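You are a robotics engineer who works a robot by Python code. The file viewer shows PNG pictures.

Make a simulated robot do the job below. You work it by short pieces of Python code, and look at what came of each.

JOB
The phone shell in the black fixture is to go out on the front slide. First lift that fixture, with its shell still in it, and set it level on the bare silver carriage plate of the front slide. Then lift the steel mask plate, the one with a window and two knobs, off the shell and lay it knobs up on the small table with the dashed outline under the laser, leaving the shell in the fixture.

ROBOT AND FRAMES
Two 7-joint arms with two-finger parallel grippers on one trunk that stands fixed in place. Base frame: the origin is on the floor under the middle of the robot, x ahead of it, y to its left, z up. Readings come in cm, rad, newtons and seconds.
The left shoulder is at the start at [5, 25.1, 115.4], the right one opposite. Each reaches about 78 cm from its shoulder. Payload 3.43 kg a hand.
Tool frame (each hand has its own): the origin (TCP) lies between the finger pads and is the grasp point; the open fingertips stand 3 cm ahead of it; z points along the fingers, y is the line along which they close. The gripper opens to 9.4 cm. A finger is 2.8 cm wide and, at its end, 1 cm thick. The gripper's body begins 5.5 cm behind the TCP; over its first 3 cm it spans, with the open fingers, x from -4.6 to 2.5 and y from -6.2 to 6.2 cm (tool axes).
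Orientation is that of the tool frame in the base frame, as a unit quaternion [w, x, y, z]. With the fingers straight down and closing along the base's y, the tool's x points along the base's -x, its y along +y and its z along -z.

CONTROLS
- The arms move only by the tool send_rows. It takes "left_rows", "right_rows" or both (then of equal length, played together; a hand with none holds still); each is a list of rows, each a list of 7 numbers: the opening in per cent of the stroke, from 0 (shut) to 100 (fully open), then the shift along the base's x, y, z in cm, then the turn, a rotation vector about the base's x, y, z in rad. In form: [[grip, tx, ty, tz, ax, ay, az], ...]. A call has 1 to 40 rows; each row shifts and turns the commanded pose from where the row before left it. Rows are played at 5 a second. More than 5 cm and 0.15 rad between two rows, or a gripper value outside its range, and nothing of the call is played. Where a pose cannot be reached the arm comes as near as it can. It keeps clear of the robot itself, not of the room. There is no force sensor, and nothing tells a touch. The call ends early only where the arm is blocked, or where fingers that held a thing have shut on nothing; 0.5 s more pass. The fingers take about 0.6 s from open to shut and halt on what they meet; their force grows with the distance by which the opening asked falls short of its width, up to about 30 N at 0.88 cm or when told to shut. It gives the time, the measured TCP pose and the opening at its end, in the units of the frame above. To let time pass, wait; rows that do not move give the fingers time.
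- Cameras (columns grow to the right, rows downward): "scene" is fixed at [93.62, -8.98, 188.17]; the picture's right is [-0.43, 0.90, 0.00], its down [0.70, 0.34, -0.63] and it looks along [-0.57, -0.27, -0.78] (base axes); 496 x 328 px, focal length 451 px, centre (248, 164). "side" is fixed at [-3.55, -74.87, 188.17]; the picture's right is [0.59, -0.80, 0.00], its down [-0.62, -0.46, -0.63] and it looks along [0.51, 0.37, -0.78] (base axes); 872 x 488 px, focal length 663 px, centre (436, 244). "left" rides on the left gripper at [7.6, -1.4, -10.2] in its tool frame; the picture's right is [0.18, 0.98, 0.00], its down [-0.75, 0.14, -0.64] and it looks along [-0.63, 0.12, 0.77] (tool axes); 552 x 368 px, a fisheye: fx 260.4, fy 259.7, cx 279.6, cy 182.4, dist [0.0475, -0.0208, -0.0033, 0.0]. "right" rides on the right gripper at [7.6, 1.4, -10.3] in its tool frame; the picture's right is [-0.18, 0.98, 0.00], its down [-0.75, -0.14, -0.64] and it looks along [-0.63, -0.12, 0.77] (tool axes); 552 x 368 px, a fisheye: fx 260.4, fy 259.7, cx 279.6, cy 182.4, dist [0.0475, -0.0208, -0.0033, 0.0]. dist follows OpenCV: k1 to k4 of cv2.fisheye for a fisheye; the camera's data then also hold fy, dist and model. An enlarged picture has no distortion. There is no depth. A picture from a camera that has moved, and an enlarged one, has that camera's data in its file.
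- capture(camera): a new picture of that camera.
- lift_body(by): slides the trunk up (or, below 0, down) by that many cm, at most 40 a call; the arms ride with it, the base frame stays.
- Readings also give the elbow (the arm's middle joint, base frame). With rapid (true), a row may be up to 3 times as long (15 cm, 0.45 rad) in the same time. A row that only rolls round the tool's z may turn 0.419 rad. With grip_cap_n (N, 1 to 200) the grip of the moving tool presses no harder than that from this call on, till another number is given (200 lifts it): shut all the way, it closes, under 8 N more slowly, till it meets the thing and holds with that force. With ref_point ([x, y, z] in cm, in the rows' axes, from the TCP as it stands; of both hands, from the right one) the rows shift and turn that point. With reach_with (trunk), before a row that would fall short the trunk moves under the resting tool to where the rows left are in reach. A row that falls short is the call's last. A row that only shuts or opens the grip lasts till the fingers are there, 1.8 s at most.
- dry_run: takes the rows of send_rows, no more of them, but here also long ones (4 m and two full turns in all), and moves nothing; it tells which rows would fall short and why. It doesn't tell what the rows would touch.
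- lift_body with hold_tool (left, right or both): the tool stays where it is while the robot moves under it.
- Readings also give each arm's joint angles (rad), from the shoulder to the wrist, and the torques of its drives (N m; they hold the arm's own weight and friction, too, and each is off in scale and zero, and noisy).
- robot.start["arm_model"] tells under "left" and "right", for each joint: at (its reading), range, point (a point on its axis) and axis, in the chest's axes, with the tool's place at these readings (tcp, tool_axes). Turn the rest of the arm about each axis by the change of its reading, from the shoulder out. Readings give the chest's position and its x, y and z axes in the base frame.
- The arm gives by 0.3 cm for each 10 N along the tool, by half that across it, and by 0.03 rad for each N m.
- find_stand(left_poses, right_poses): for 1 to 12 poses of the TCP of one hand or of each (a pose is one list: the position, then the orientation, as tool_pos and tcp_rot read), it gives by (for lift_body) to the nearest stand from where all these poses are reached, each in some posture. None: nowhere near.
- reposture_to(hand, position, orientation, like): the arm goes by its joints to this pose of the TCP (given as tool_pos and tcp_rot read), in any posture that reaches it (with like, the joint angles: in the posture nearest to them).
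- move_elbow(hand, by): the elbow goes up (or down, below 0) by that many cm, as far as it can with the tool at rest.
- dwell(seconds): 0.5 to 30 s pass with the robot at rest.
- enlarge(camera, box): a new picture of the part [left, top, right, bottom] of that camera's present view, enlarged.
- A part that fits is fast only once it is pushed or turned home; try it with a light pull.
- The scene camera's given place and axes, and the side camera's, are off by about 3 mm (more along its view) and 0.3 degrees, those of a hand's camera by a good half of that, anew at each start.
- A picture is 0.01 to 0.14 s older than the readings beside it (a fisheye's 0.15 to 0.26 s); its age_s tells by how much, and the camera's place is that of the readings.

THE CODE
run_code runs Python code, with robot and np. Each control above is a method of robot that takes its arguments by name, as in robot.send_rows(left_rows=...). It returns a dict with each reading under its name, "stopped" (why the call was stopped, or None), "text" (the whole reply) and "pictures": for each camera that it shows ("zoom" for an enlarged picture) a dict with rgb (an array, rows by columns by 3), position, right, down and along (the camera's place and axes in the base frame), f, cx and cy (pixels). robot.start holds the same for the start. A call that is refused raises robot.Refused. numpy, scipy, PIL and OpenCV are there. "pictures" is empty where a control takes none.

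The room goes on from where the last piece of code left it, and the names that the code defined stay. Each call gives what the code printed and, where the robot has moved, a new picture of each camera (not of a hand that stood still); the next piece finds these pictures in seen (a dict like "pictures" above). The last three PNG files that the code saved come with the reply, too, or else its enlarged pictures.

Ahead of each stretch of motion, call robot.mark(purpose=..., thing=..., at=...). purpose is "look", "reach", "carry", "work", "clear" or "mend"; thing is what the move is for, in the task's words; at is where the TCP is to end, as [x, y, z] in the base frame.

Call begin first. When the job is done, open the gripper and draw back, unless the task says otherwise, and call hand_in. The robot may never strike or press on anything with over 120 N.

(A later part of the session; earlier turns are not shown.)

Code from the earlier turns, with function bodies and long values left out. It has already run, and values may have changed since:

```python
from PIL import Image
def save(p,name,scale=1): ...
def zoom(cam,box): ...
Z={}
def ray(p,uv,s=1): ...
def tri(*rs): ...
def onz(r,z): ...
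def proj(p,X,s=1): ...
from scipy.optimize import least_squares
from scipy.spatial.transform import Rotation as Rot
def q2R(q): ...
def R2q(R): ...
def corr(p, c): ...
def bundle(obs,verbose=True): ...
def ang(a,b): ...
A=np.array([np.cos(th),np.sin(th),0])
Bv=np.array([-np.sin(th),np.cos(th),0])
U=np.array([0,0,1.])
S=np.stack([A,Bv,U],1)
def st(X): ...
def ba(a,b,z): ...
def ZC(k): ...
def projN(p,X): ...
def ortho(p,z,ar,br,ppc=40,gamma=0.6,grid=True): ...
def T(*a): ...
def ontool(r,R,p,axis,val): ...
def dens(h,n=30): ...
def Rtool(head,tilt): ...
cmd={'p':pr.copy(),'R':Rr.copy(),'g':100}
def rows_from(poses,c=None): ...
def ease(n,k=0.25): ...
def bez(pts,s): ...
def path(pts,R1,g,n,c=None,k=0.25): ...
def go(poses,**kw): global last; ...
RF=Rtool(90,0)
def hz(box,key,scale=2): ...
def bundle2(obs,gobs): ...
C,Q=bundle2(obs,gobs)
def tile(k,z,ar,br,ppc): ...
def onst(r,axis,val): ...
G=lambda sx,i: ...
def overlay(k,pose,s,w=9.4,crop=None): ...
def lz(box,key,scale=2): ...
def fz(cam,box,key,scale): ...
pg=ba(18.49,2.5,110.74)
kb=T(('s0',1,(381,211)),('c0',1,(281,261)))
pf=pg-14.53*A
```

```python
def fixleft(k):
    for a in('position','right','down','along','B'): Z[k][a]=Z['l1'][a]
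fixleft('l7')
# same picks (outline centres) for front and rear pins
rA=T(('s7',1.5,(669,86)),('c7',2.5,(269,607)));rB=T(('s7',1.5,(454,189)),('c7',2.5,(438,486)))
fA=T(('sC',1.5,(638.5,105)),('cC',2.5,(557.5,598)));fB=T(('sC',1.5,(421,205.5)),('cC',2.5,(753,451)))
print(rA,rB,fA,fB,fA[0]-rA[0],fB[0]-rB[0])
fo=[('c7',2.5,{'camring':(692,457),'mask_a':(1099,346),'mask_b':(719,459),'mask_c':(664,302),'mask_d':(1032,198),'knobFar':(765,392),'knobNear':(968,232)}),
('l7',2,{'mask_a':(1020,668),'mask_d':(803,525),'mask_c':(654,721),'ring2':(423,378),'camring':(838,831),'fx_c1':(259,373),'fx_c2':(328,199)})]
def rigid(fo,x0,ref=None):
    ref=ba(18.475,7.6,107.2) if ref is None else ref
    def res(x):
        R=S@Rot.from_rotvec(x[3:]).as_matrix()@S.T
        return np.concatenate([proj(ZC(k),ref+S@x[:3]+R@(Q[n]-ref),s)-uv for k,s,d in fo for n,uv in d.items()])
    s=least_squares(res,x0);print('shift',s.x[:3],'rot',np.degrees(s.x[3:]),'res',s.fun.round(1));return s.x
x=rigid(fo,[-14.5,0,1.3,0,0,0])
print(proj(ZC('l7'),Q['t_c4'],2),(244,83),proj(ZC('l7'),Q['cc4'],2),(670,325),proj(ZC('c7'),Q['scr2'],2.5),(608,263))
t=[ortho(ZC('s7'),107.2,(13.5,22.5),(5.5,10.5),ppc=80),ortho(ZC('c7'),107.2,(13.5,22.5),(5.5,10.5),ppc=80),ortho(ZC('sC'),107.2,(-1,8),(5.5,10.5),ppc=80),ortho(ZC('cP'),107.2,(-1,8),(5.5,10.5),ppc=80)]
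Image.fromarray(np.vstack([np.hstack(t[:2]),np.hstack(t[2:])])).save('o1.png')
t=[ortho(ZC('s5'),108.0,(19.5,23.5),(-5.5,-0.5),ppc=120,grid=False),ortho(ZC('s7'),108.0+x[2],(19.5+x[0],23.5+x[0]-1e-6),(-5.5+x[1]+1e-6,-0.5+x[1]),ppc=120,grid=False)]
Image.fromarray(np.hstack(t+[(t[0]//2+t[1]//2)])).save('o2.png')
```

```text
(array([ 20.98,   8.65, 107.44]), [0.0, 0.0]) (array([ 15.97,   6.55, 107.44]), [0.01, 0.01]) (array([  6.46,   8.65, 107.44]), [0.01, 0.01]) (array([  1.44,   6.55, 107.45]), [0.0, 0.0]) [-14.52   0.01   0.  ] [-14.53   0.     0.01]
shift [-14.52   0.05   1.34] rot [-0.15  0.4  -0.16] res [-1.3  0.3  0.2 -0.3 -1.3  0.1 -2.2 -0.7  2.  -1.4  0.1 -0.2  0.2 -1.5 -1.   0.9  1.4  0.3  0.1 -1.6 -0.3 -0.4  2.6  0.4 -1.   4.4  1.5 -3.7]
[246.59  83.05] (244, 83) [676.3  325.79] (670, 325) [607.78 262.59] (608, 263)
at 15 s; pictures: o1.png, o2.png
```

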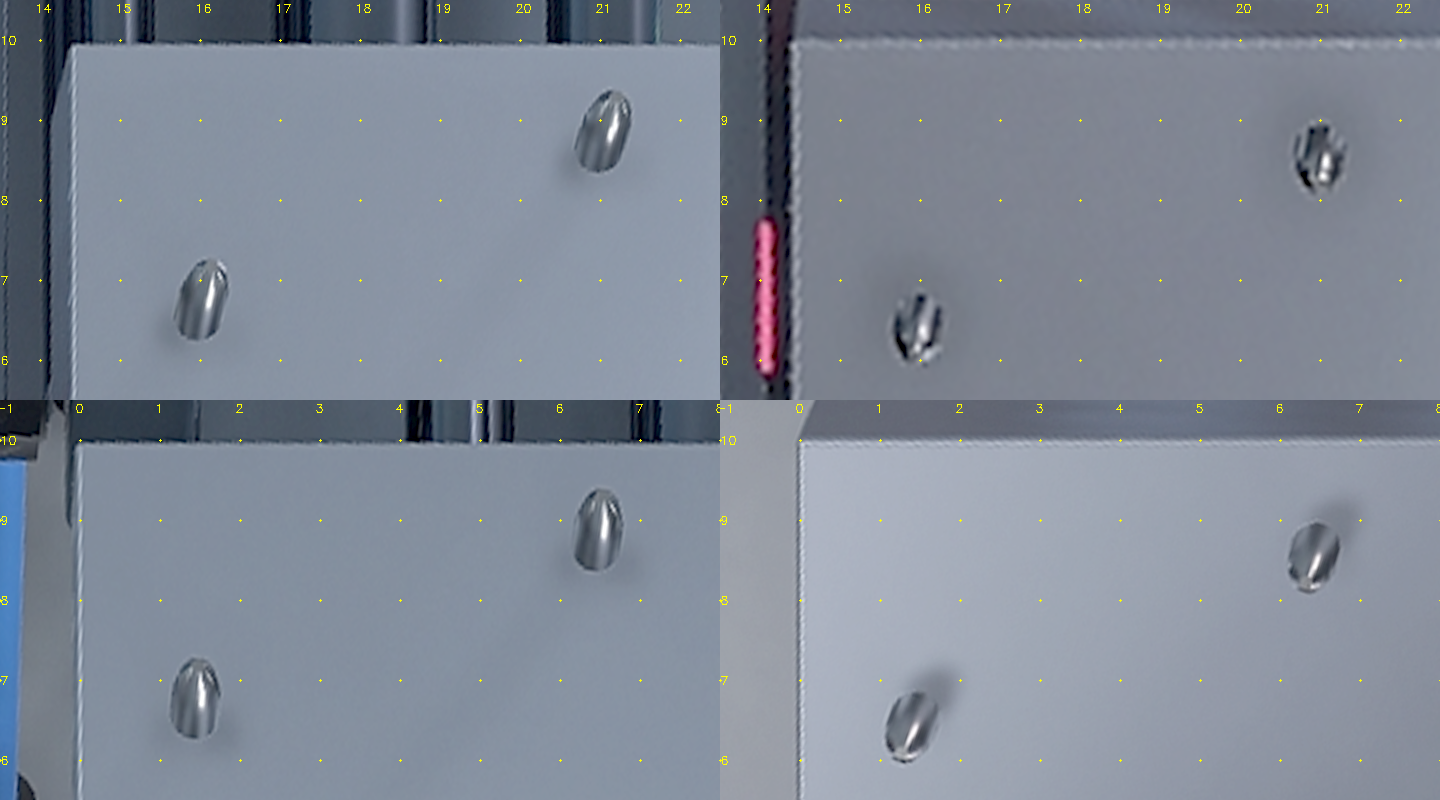

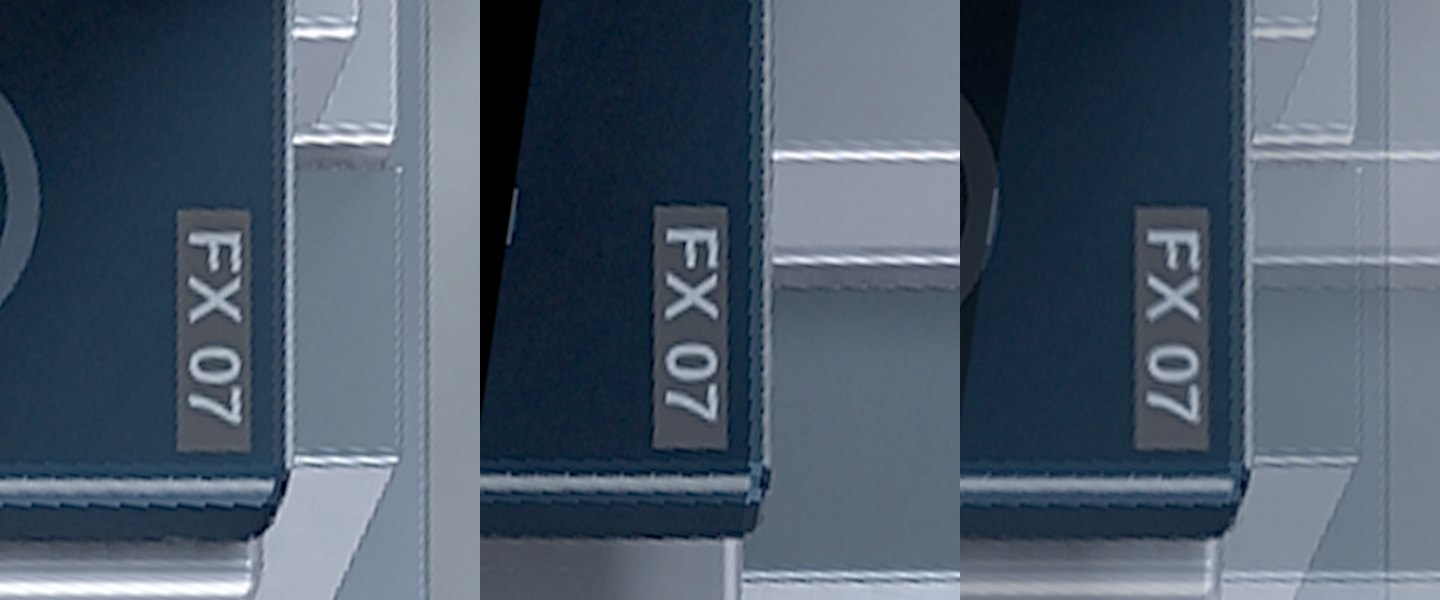

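```python
ps=pf-0.04*Bv-0.08*U
robot.mark(purpose='carry',thing='black fixture',at=list(map(float,ps)))
r=go(path([ps],RF,0,7,k=0.4))
fz('scene',[195,175,290,255],'c8',2.5);hz([140,40,440,240],'r8');lz([0,90,90,200],'l8');fixleft('l8')
```

```text
time_s: 16.4
left_tool_pos: [34.14, -0.66, 126.16]
left_tcp_rot: [0.0, -0.001, 1.0, 0.0]
left_width: 9.4
left_joint angles: [2.206, 0.065, -1.342, 1.3, 2.155, -1.95, 1.428]
left_joint torques: [8.42, 3.03, 5.44, -3.7, -0.03, 0.16, -0.05]
left_elbow: [28.62, 25.06, 133.22]
right_tool_pos: [44.91, -35.96, 110.69]
right_tcp_rot: [0.001, 0.925, 0.381, 0.0]
right_width: 6.99
right_joint angles: [-0.77, 2.196, 0.922, 1.597, -1.138, 1.604, -0.272]
right_joint torques: [11.64, 4.56, 7.1, -1.92, 0.39, -0.41, 0.05]
right_elbow: [18.69, -48.52, 127.57]
right joints allow a turn about the tool's z of: [3.491, -2.793]
trunk travel left (down, up): [-36.9, 6.3]
chest position: [-0.04, 0.02, 115.32]
chest axes: [[1.0, 0.0, -0.0003], [0.0, 1.0, 0.0004], [0.0003, -0.0004, 1.0]]
station [  3.91   2.36 110.69] cmd [  3.96   2.46 110.66] rot err deg [-0.04 -0.11 -0.13]
at 16 s; pictures: scene, right, side, c8.png, r8.png, l8.png
```

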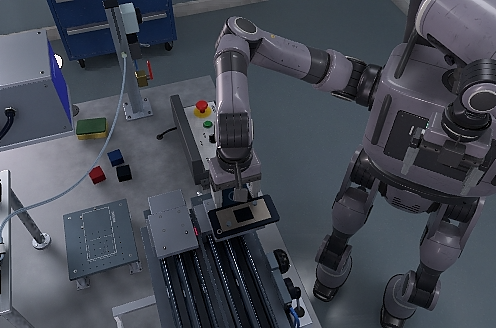

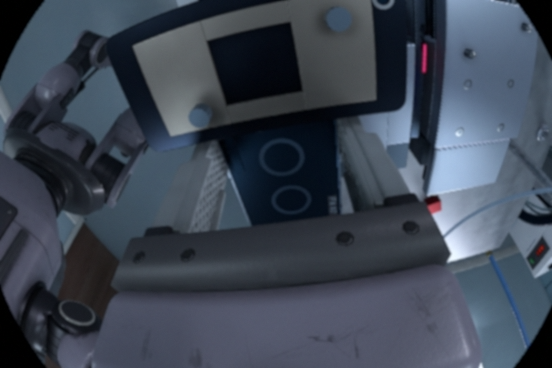

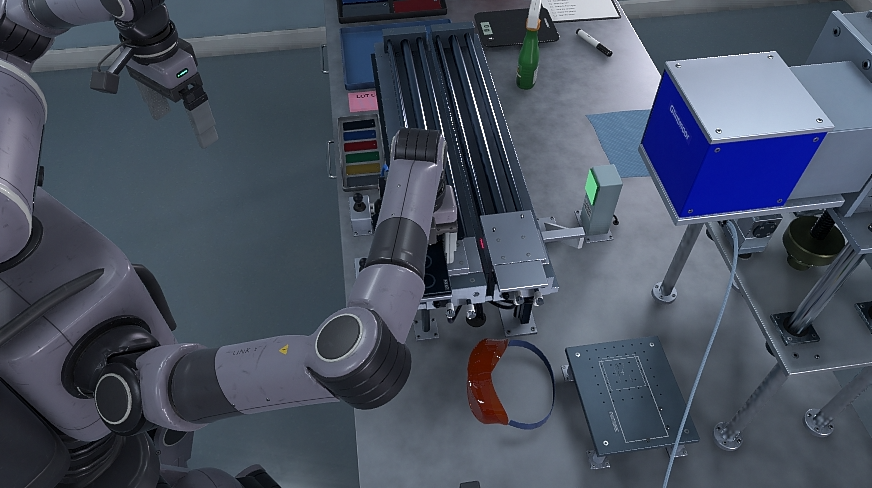

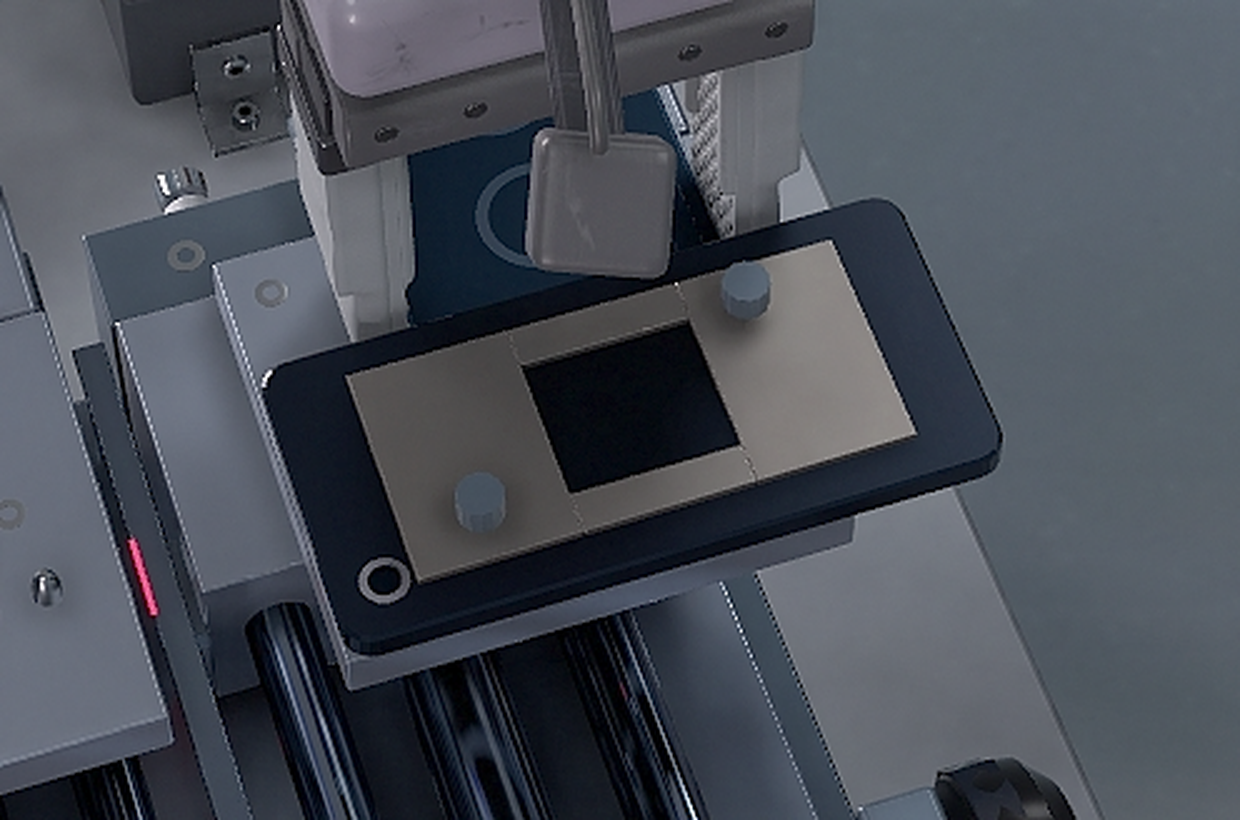

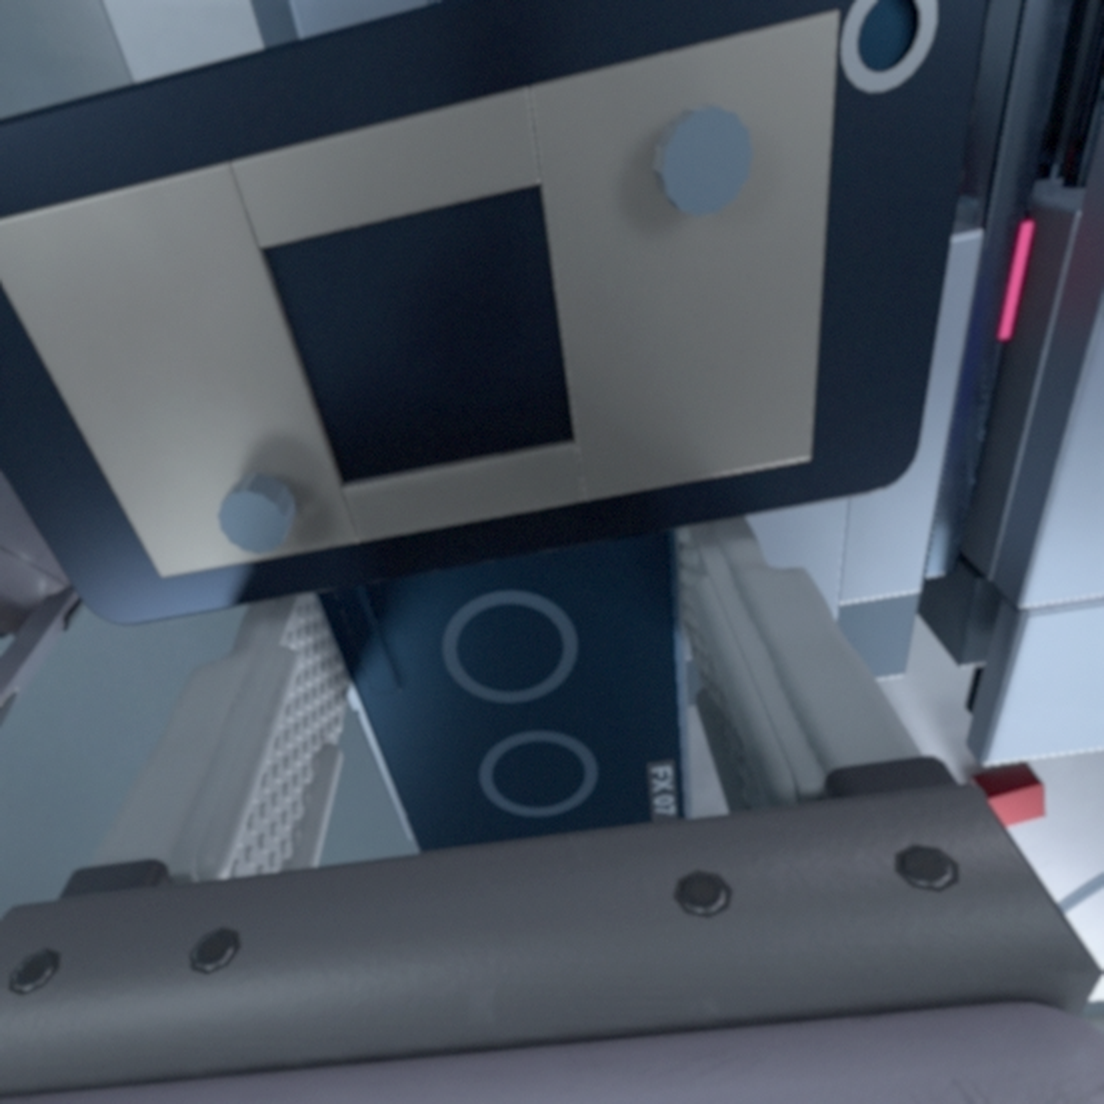

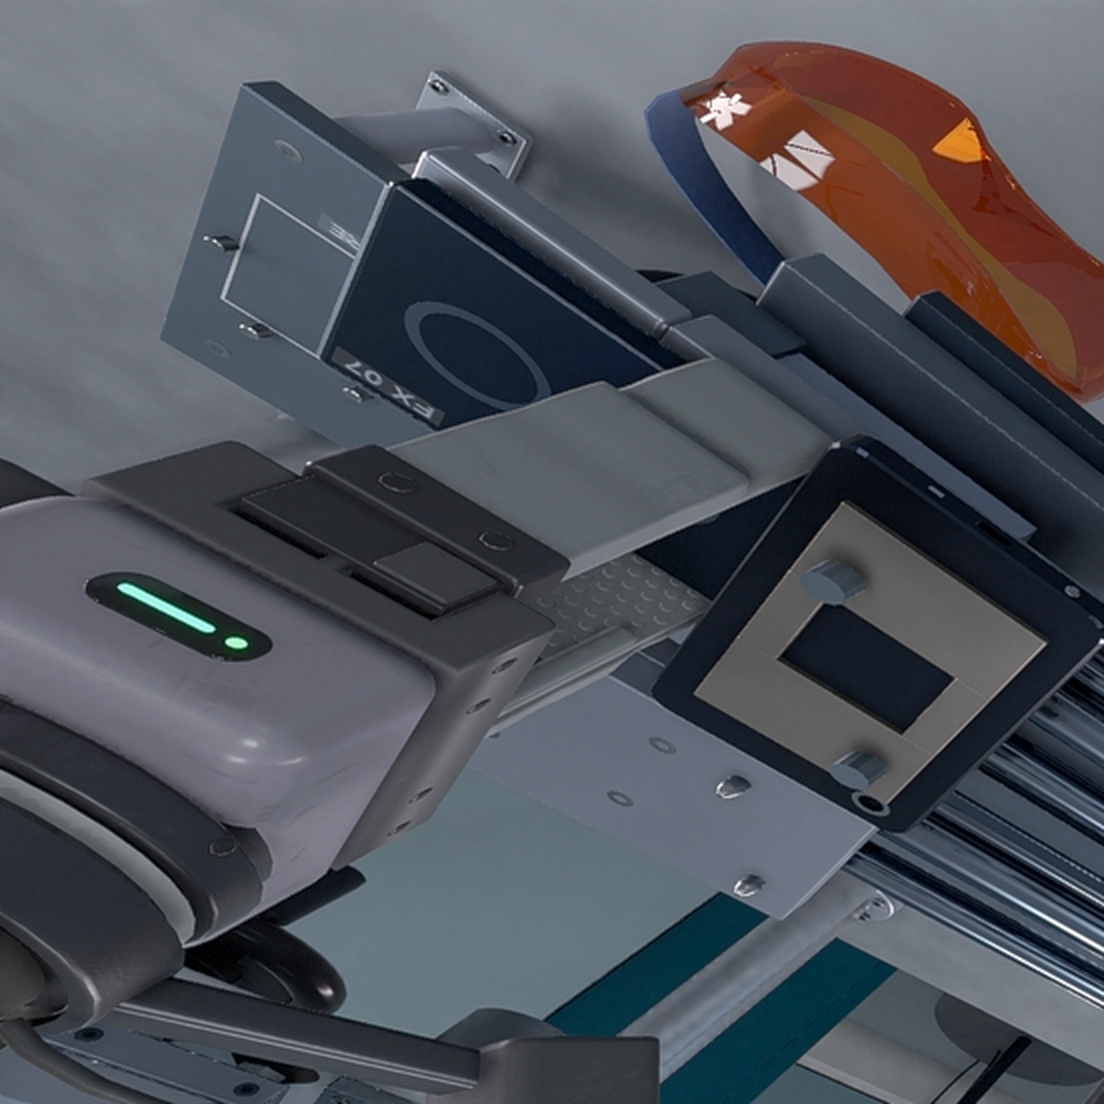

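```python
fo=[('c8',2.5,{'camring':(384,580),'mask_a':(916,434),'mask_b':(418,581),'mask_c':(346,377),'mask_d':(831,240),'knobFar':(479,494),'knobNear':(745,284)}),
('l8',2,{'mask_a':(1048,642),'mask_d':(842,501),'mask_c':(694,694),'ring2':(477,359),'camring':(870,802),'fx_c1':(319,355)})]
x=rigid(fo,[-14.5,0,0,0,0,0])
k1=Q['knobNear']-14.52*A;k2=Q['knobFar']-14.52*A
km=st((k1+k2)/2);kd=st(k2)-st(k1);kang=np.degrees(np.arctan2(kd[1],kd[0]));print(km,kang,np.linalg.norm(kd))
corner=np.array([-1.4,0,3.15])
def tcp_for(pt,R): return pt-R@corner
sh=np.array([5,-25.1,115.35])
for tilt in(35,40,45):
  for a in (36.0,36.7):
    RP=Rtool(kang+90,tilt);RT=Rtool(kang,tilt)
    pp=tcp_for(ba(km[0],km[1],109.8),RP);pt=tcp_for(ba(a,-13.3,85.1),RT)
    w=pt-19*RT[:,2]-sh
    poses=[(cmd['p']+5*U,RF,100),(pp+3*U,RP,100),(pp,RP,100),(pp+4*U,RP,100),(ba(14,-16,115),Rtool(kang+30,tilt),100),(ba(26,-17,100),RT,100),(pt+2*U,RT,100),(pt,RT,100)]
    print(tilt,a,'wrist',np.hypot(*w[:2]).round(1),w[2].round(1),np.linalg.norm(w).round(1),robot.dry_run(right_rows=rows_from(poses))['text'])
```

```text
shift [-14.53  -0.04   0.04] rot [-0.16  0.43 -0.18] res [-1.9 -0.4  0.1 -0.8 -0.5  1.1 -1.6 -2.2  0.1 -2.8  0.3  0.  -0.  -1.9  1.1  0.3  2.8  0.1  0.2 -1.9  0.8 -1.2  2.2  1.2 -0.2  2.5]
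[  4.25   7.56 110.39] 24.911239522248074 7.247068566726506
35 36.0 wrist 57.5 -11.3 58.6 every row is in reach
35 36.7 wrist 58.2 -11.3 59.3 right hand would fall short: row 8 (row 8: the arm is stretched; short by 2.0 cm and 0.0 rad; the last pose is in reach with the trunk moved by -5.0 cm; with reach_with the robot looks for a place from which the rows are in reach)
40 36.0 wrist 56.0 -12.4 57.4 every row is in reach
40 36.7 wrist 56.7 -12.4 58.0 every row is in reach
45 36.0 wrist 54.7 -13.6 56.3 every row is in reach
45 36.7 wrist 55.4 -13.6 57.0 every row is in reach
at 16 s; pictures: scene, side
```

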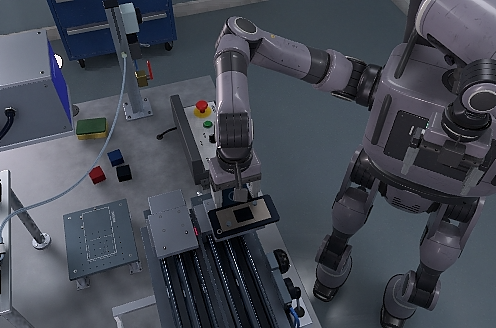

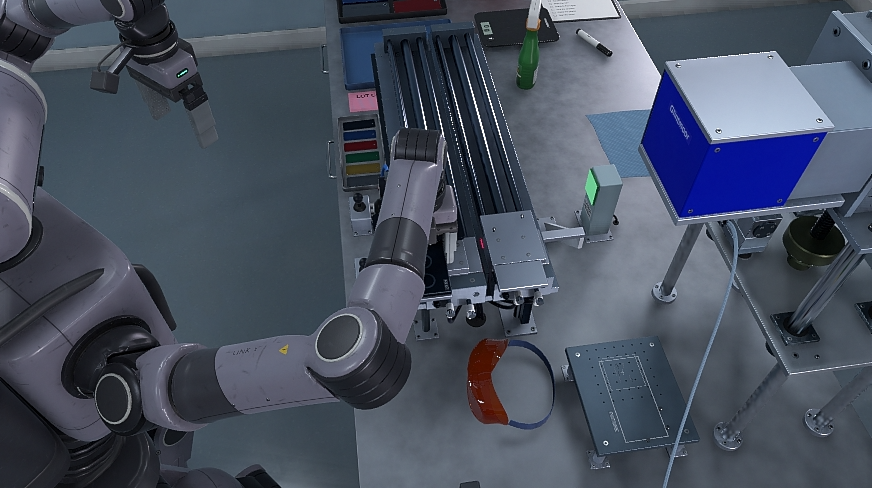

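```python
tilt=43
RP=Rtool(kang+90,tilt);RT=Rtool(kang,tilt)
bias=S@np.array([0.03,0.12,0.12])
pp=tcp_for(ba(km[0],km[1],109.68),RP)+bias
print(st(pp))
up=cmd['p']+4.4*U-0.15*Bv
robot.mark(purpose='clear',thing='black fixture',at=list(map(float,up)))
c1={'p':cmd['p'],'R':RF,'g':100}
r=go([(cmd['p'],RF,100)]+path([up],RF,100,5,c=c1,k=0.4))
robot.mark(purpose='reach',thing='steel mask plate',at=list(map(float,pp)))
r=go(path([(up+pp)/2+2.6*U,pp+1.7*U],RP,100,10,k=0.3))
fz('scene',[195,175,290,255],'c9',2.5);hz([140,60,440,260],'r9');lz([10,130,90,215],'l9');fixleft('l9')
```

```text
[  4.76   6.66 113.06]
time_s: 18.4
left_tool_pos: [34.15, -0.75, 126.08]
left_tcp_rot: [0.0, -0.001, 1.0, 0.0]
left_width: 9.4
left_joint angles: [2.206, 0.065, -1.342, 1.3, 2.155, -1.95, 1.428]
left_joint torques: [8.48, 2.55, 5.71, -3.56, -0.05, 0.08, -0.05]
left_elbow: [28.62, 25.06, 133.22]
right_tool_pos: [44.78, -35.89, 115.05]
right_tcp_rot: [0.001, 0.925, 0.381, 0.0]
right_width: 9.39
right_joint angles: [-0.703, 2.238, 0.935, 1.52, -1.086, 1.693, -0.304]
right_joint torques: [10.44, 4.92, 5.85, -2.68, 0.07, 0.0, 0.01]
right_elbow: [18.57, -47.3, 129.58]
right joints allow a turn about the tool's z of: [3.491, -2.793]
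trunk travel left (down, up): [-36.9, 6.3]
chest position: [-0.08, 0.04, 115.31]
chest axes: [[1.0, 0.0, 0.0001], [0.0, 1.0, 0.0001], [-0.0001, -0.0001, 1.0]]
station [  3.77   2.32 115.05] cmd [  3.96   2.31 115.06] rot err deg [-0.04 -0.11 -0.13]
time_s: 20.8
left_tool_pos: [34.18, -0.76, 126.07]
left_tcp_rot: [0.0, -0.001, 1.0, 0.0]
left_width: 9.4
left_joint angles: [2.206, 0.065, -1.34, 1.3, 2.155, -1.951, 1.428]
left_joint torques: [8.81, 2.35, 5.51, -3.71, -0.05, 0.11, -0.08]
left_elbow: [28.62, 25.06, 133.22]
right_tool_pos: [48.37, -33.68, 114.69]
right_tcp_rot: [-0.21, 0.763, 0.531, 0.301]
right_width: 9.39
right_joint angles: [-0.867, 1.993, 1.052, 1.475, -0.7, 1.288, -0.983]
right_joint torques: [9.21, 5.45, 6.97, -1.61, 0.56, -0.38, 0.02]
right_elbow: [16.32, -51.69, 123.4]
right joints allow a turn about the tool's z of: [4.538, -2.094]
trunk travel left (down, up): [-36.9, 6.3]
chest position: [-0.06, 0.03, 115.29]
chest axes: [[1.0, 0.0, -0.0002], [0.0, 1.0, 0.0002], [0.0002, -0.0002, 1.0]]
station [  4.74   6.43 114.69] cmd [  4.76   6.66 114.76] rot err deg [ 0.06  0.08 -0.12]
at 21 s; pictures: scene, right, side, c9.png, r9.png, l9.png
```

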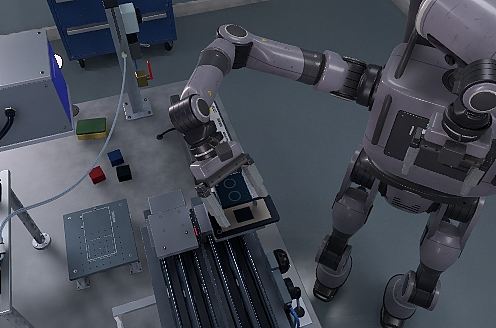

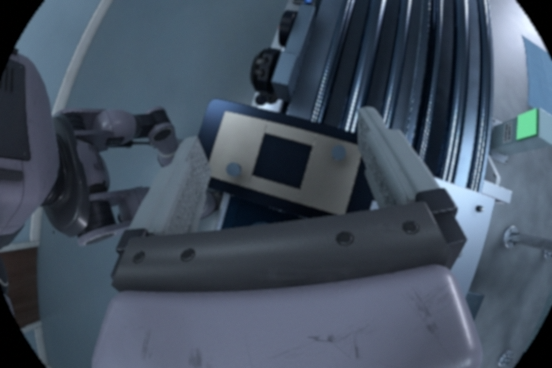

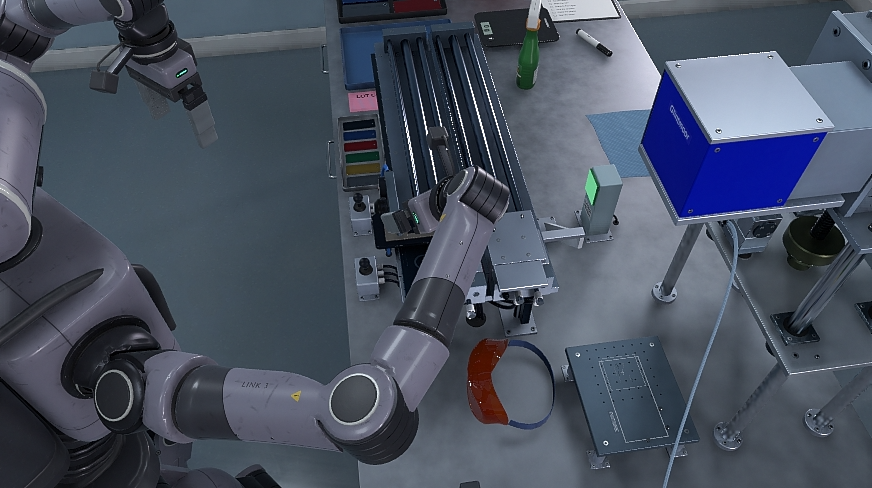

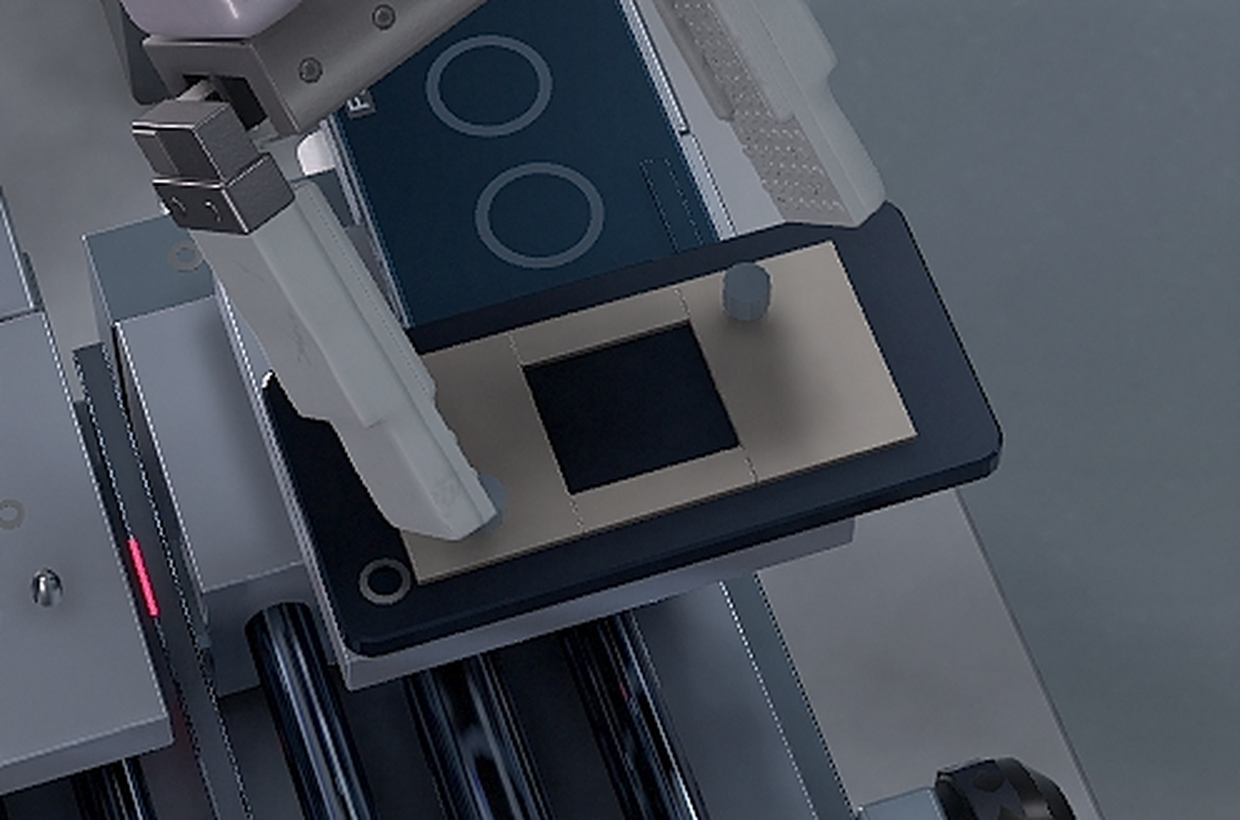

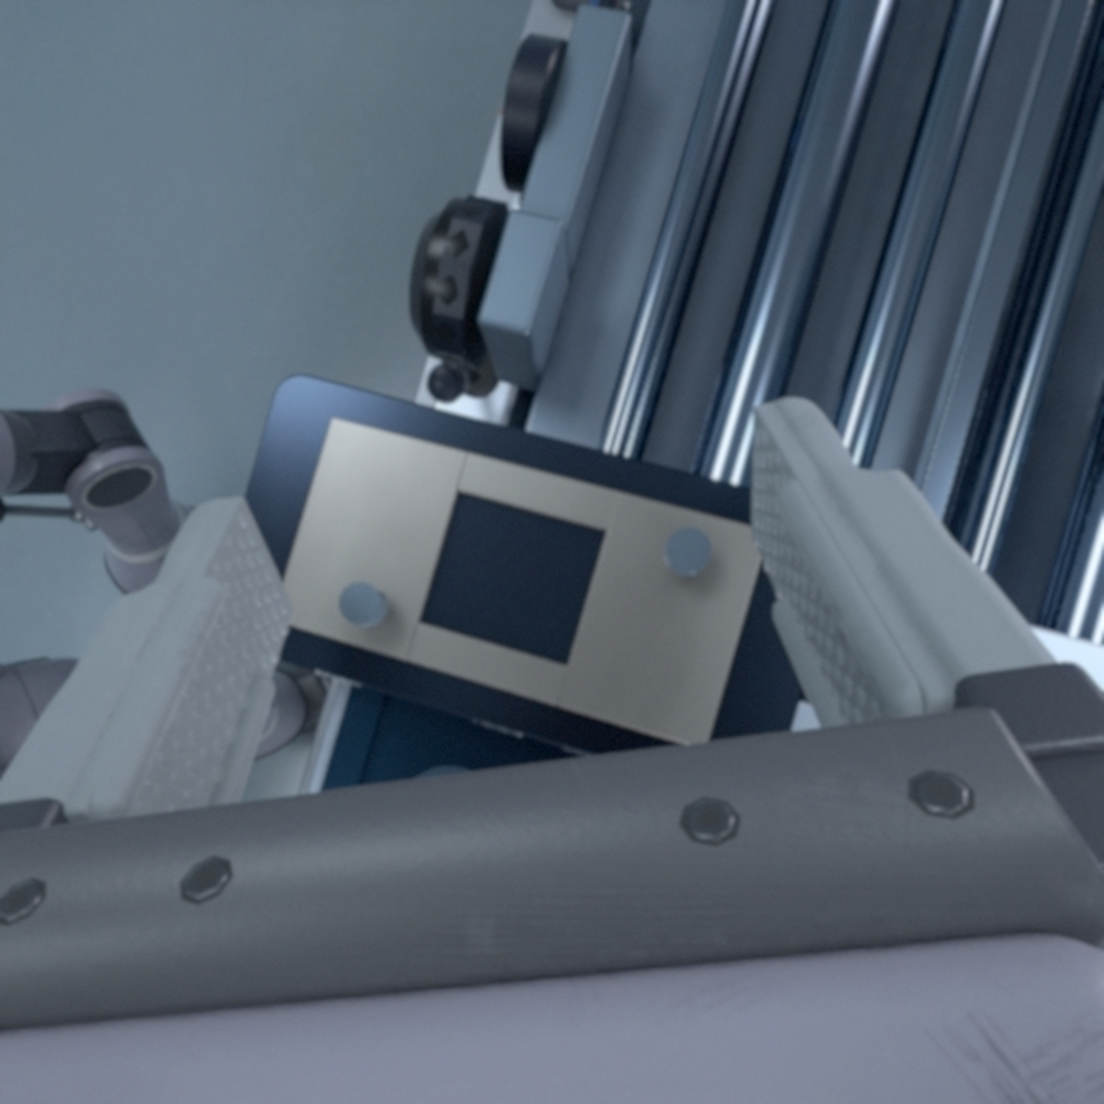

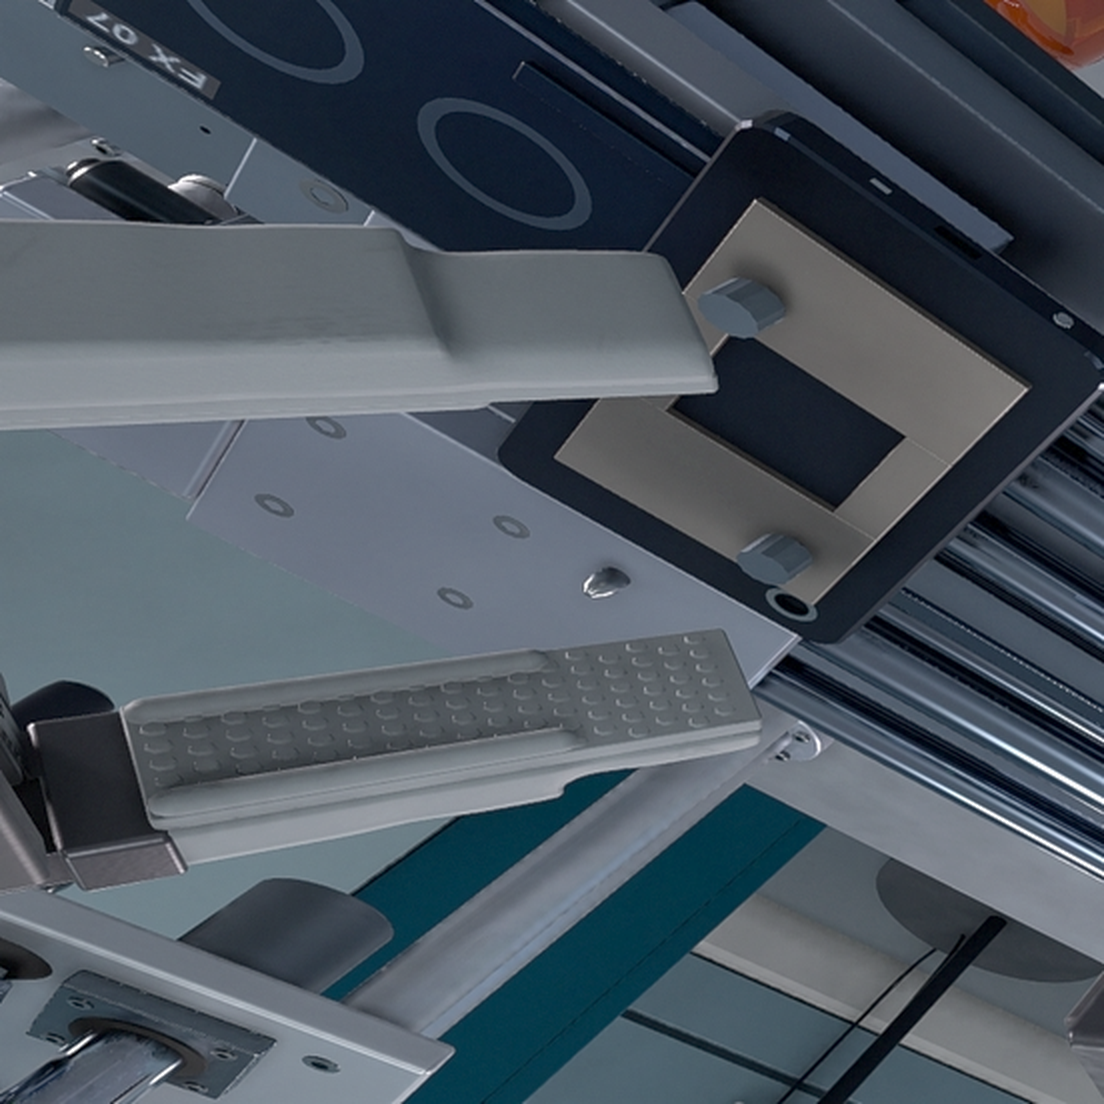

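```python
Q2={n:Q[n]-14.53*A for n in('camring','mask_a','mask_b','mask_c','mask_d','knobFar','knobNear','ring1','ring2')}
def refine(k,s,d,pts,sp=0.1,sr=0.25):
    p=ZC(k)
    def res(c): return np.concatenate([(proj(corr(p,c),pts[n],s)-uv)/1.5 for n,uv in d.items()]+[c[:3]/sp,c[3:]/np.radians(sr)])
    o=least_squares(res,np.zeros(6));print(k,o.x[:3],np.degrees(o.x[3:]),(1.5*o.fun[:-6]).round(1));return corr(p,o.x)
pr9=refine('r9',2,{'mask_a':(332,418),'mask_c':(711,746),'knobFar':(688,551),'knobNear':(362,604)},Q2)
pl9=refine('l9',2,{'mask_a':(1029,389),'mask_d':(756,201),'mask_c':(555,457),'camring':(792,603),'ring1':(504,163)},Q2)
pc9=refine('c9',2.5,{'camring':(384,581),'mask_a':(916,435),'mask_b':(418,582),'mask_d':(831,241),'knobNear':(746,285),'ring1':(539,215),'ring2':(488,85)},Q2)
K=np.stack([np.cos(np.radians(kang))*A+np.sin(np.radians(kang))*Bv,-np.sin(np.radians(kang))*A+np.cos(np.radians(kang))*Bv,U],1)
k0=ba(km[0]-0.01,km[1],109.56)
for nm,rs in {'far low':[ray(pl9,(722,629),2),ray(pr9,(754,538),2)],'far up':[ray(pl9,(760,716),2),ray(pr9,(755,408),2),ray(pc9,(496,512),2.5)],'near low':[ray(pr9,(292,610),2),ray(pc9,(785,221),2.5)],'near up':[ray(pr9,(244,499),2),ray(pc9,(852,225),2.5),ray(pl9,(718,386),2)]}.items():
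    X,e=tri(*rs);print(nm,K.T@(X-k0),e)
for sy in(1,-1):
    for sx in(-1,1): print('expected',sy,sx,K.T@(cmd['p']-bias+RP@np.array([1.4*sx,4.7*sy,3.15])-k0))
```

```text
r9 [-0.04 -0.03  0.04] [-0.38 -0.16  0.4 ] [ 1.5  0.9 -3.7  3.9  1.3 -3.   0.9 -1.5]
l9 [0.11 0.08 0.04] [ 0.   -0.14 -0.02] [ 0.7 -1.4  0.3 -2.2 -1.5 -0.2 -0.   2.5  0.9  1.3]
c9 [0.03 0.02 0.02] [0.03 0.03 0.05] [-0.8 -0.2  0.7  0.7  0.6  1.3  0.2 -0.6 -0.4 -0.3 -0.5 -0.5  0.1 -0.5]
far low [ 4.76 -0.16  1.89] [0.01, 0.01]
far up [4.77 1.83 3.69] [0.04, 0.03, 0.02]
near low [-4.82 -0.07  1.87] [0.05, 0.05]
near up [-4.79  1.87  3.66] [0.07, 0.09, 0.05]
expected 1 -1 [ 4.71 -0.    1.82]
expected 1 1 [4.71 2.04 3.73]
expected -1 -1 [-4.69 -0.    1.82]
expected -1 1 [-4.69  2.04  3.73]
at 21 s; pictures: none, as the robot has not moved
```

```python
pp=cmd['p']-1.75*U+0.1*K[:,1]+0.02*K[:,0]
robot.mark(purpose='reach',thing='steel mask plate',at=list(map(float,pp)))
r=go(path([pp],RP,100,5,k=0.4)+[(pp,RP,100),(pp,RP,0)],grip_cap_n=18)
fz('scene',[195,175,290,255],'c10',2.5);hz([140,60,440,260],'r10');lz([10,130,90,215],'l10');fixleft('l10')
```

```text
time_s: 23.3
left_tool_pos: [34.16, -0.74, 126.08]
left_tcp_rot: [0.0, -0.001, 1.0, 0.0]
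left_width: 9.4
left_joint angles: [2.204, 0.066, -1.342, 1.306, 2.154, -1.948, 1.429]
left_joint torques: [8.69, 2.42, 5.56, -3.6, -0.07, 0.21, -0.08]
left_elbow: [28.81, 25.38, 133.51]
right_tool_pos: [48.43, -33.56, 112.93]
right_tcp_rot: [-0.21, 0.763, 0.532, 0.301]
right_width: 8.11
right_joint angles: [-0.846, 1.988, 0.97, 1.504, -0.679, 1.232, -1.019]
right_joint torques: [9.53, 5.13, 6.71, -1.6, 0.53, -0.38, -0.01]
right_elbow: [15.88, -51.56, 123.61]
right joints allow a turn about the tool's z of: [4.712, -2.094]
trunk travel left (down, up): [-36.9, 6.3]
chest position: [-0.05, -0.02, 115.52]
chest axes: [[1.0, 0.0, 0.0], [0.0, 1.0, 0.0], [0.0, 0.0, 1.0]]
station [  4.7    6.55 112.93] cmd [  4.73   6.76 113.01] rot err deg [ 0.05  0.04 -0.03]
at 23 s; pictures: scene, right, side, c10.png, r10.png, l10.png
```

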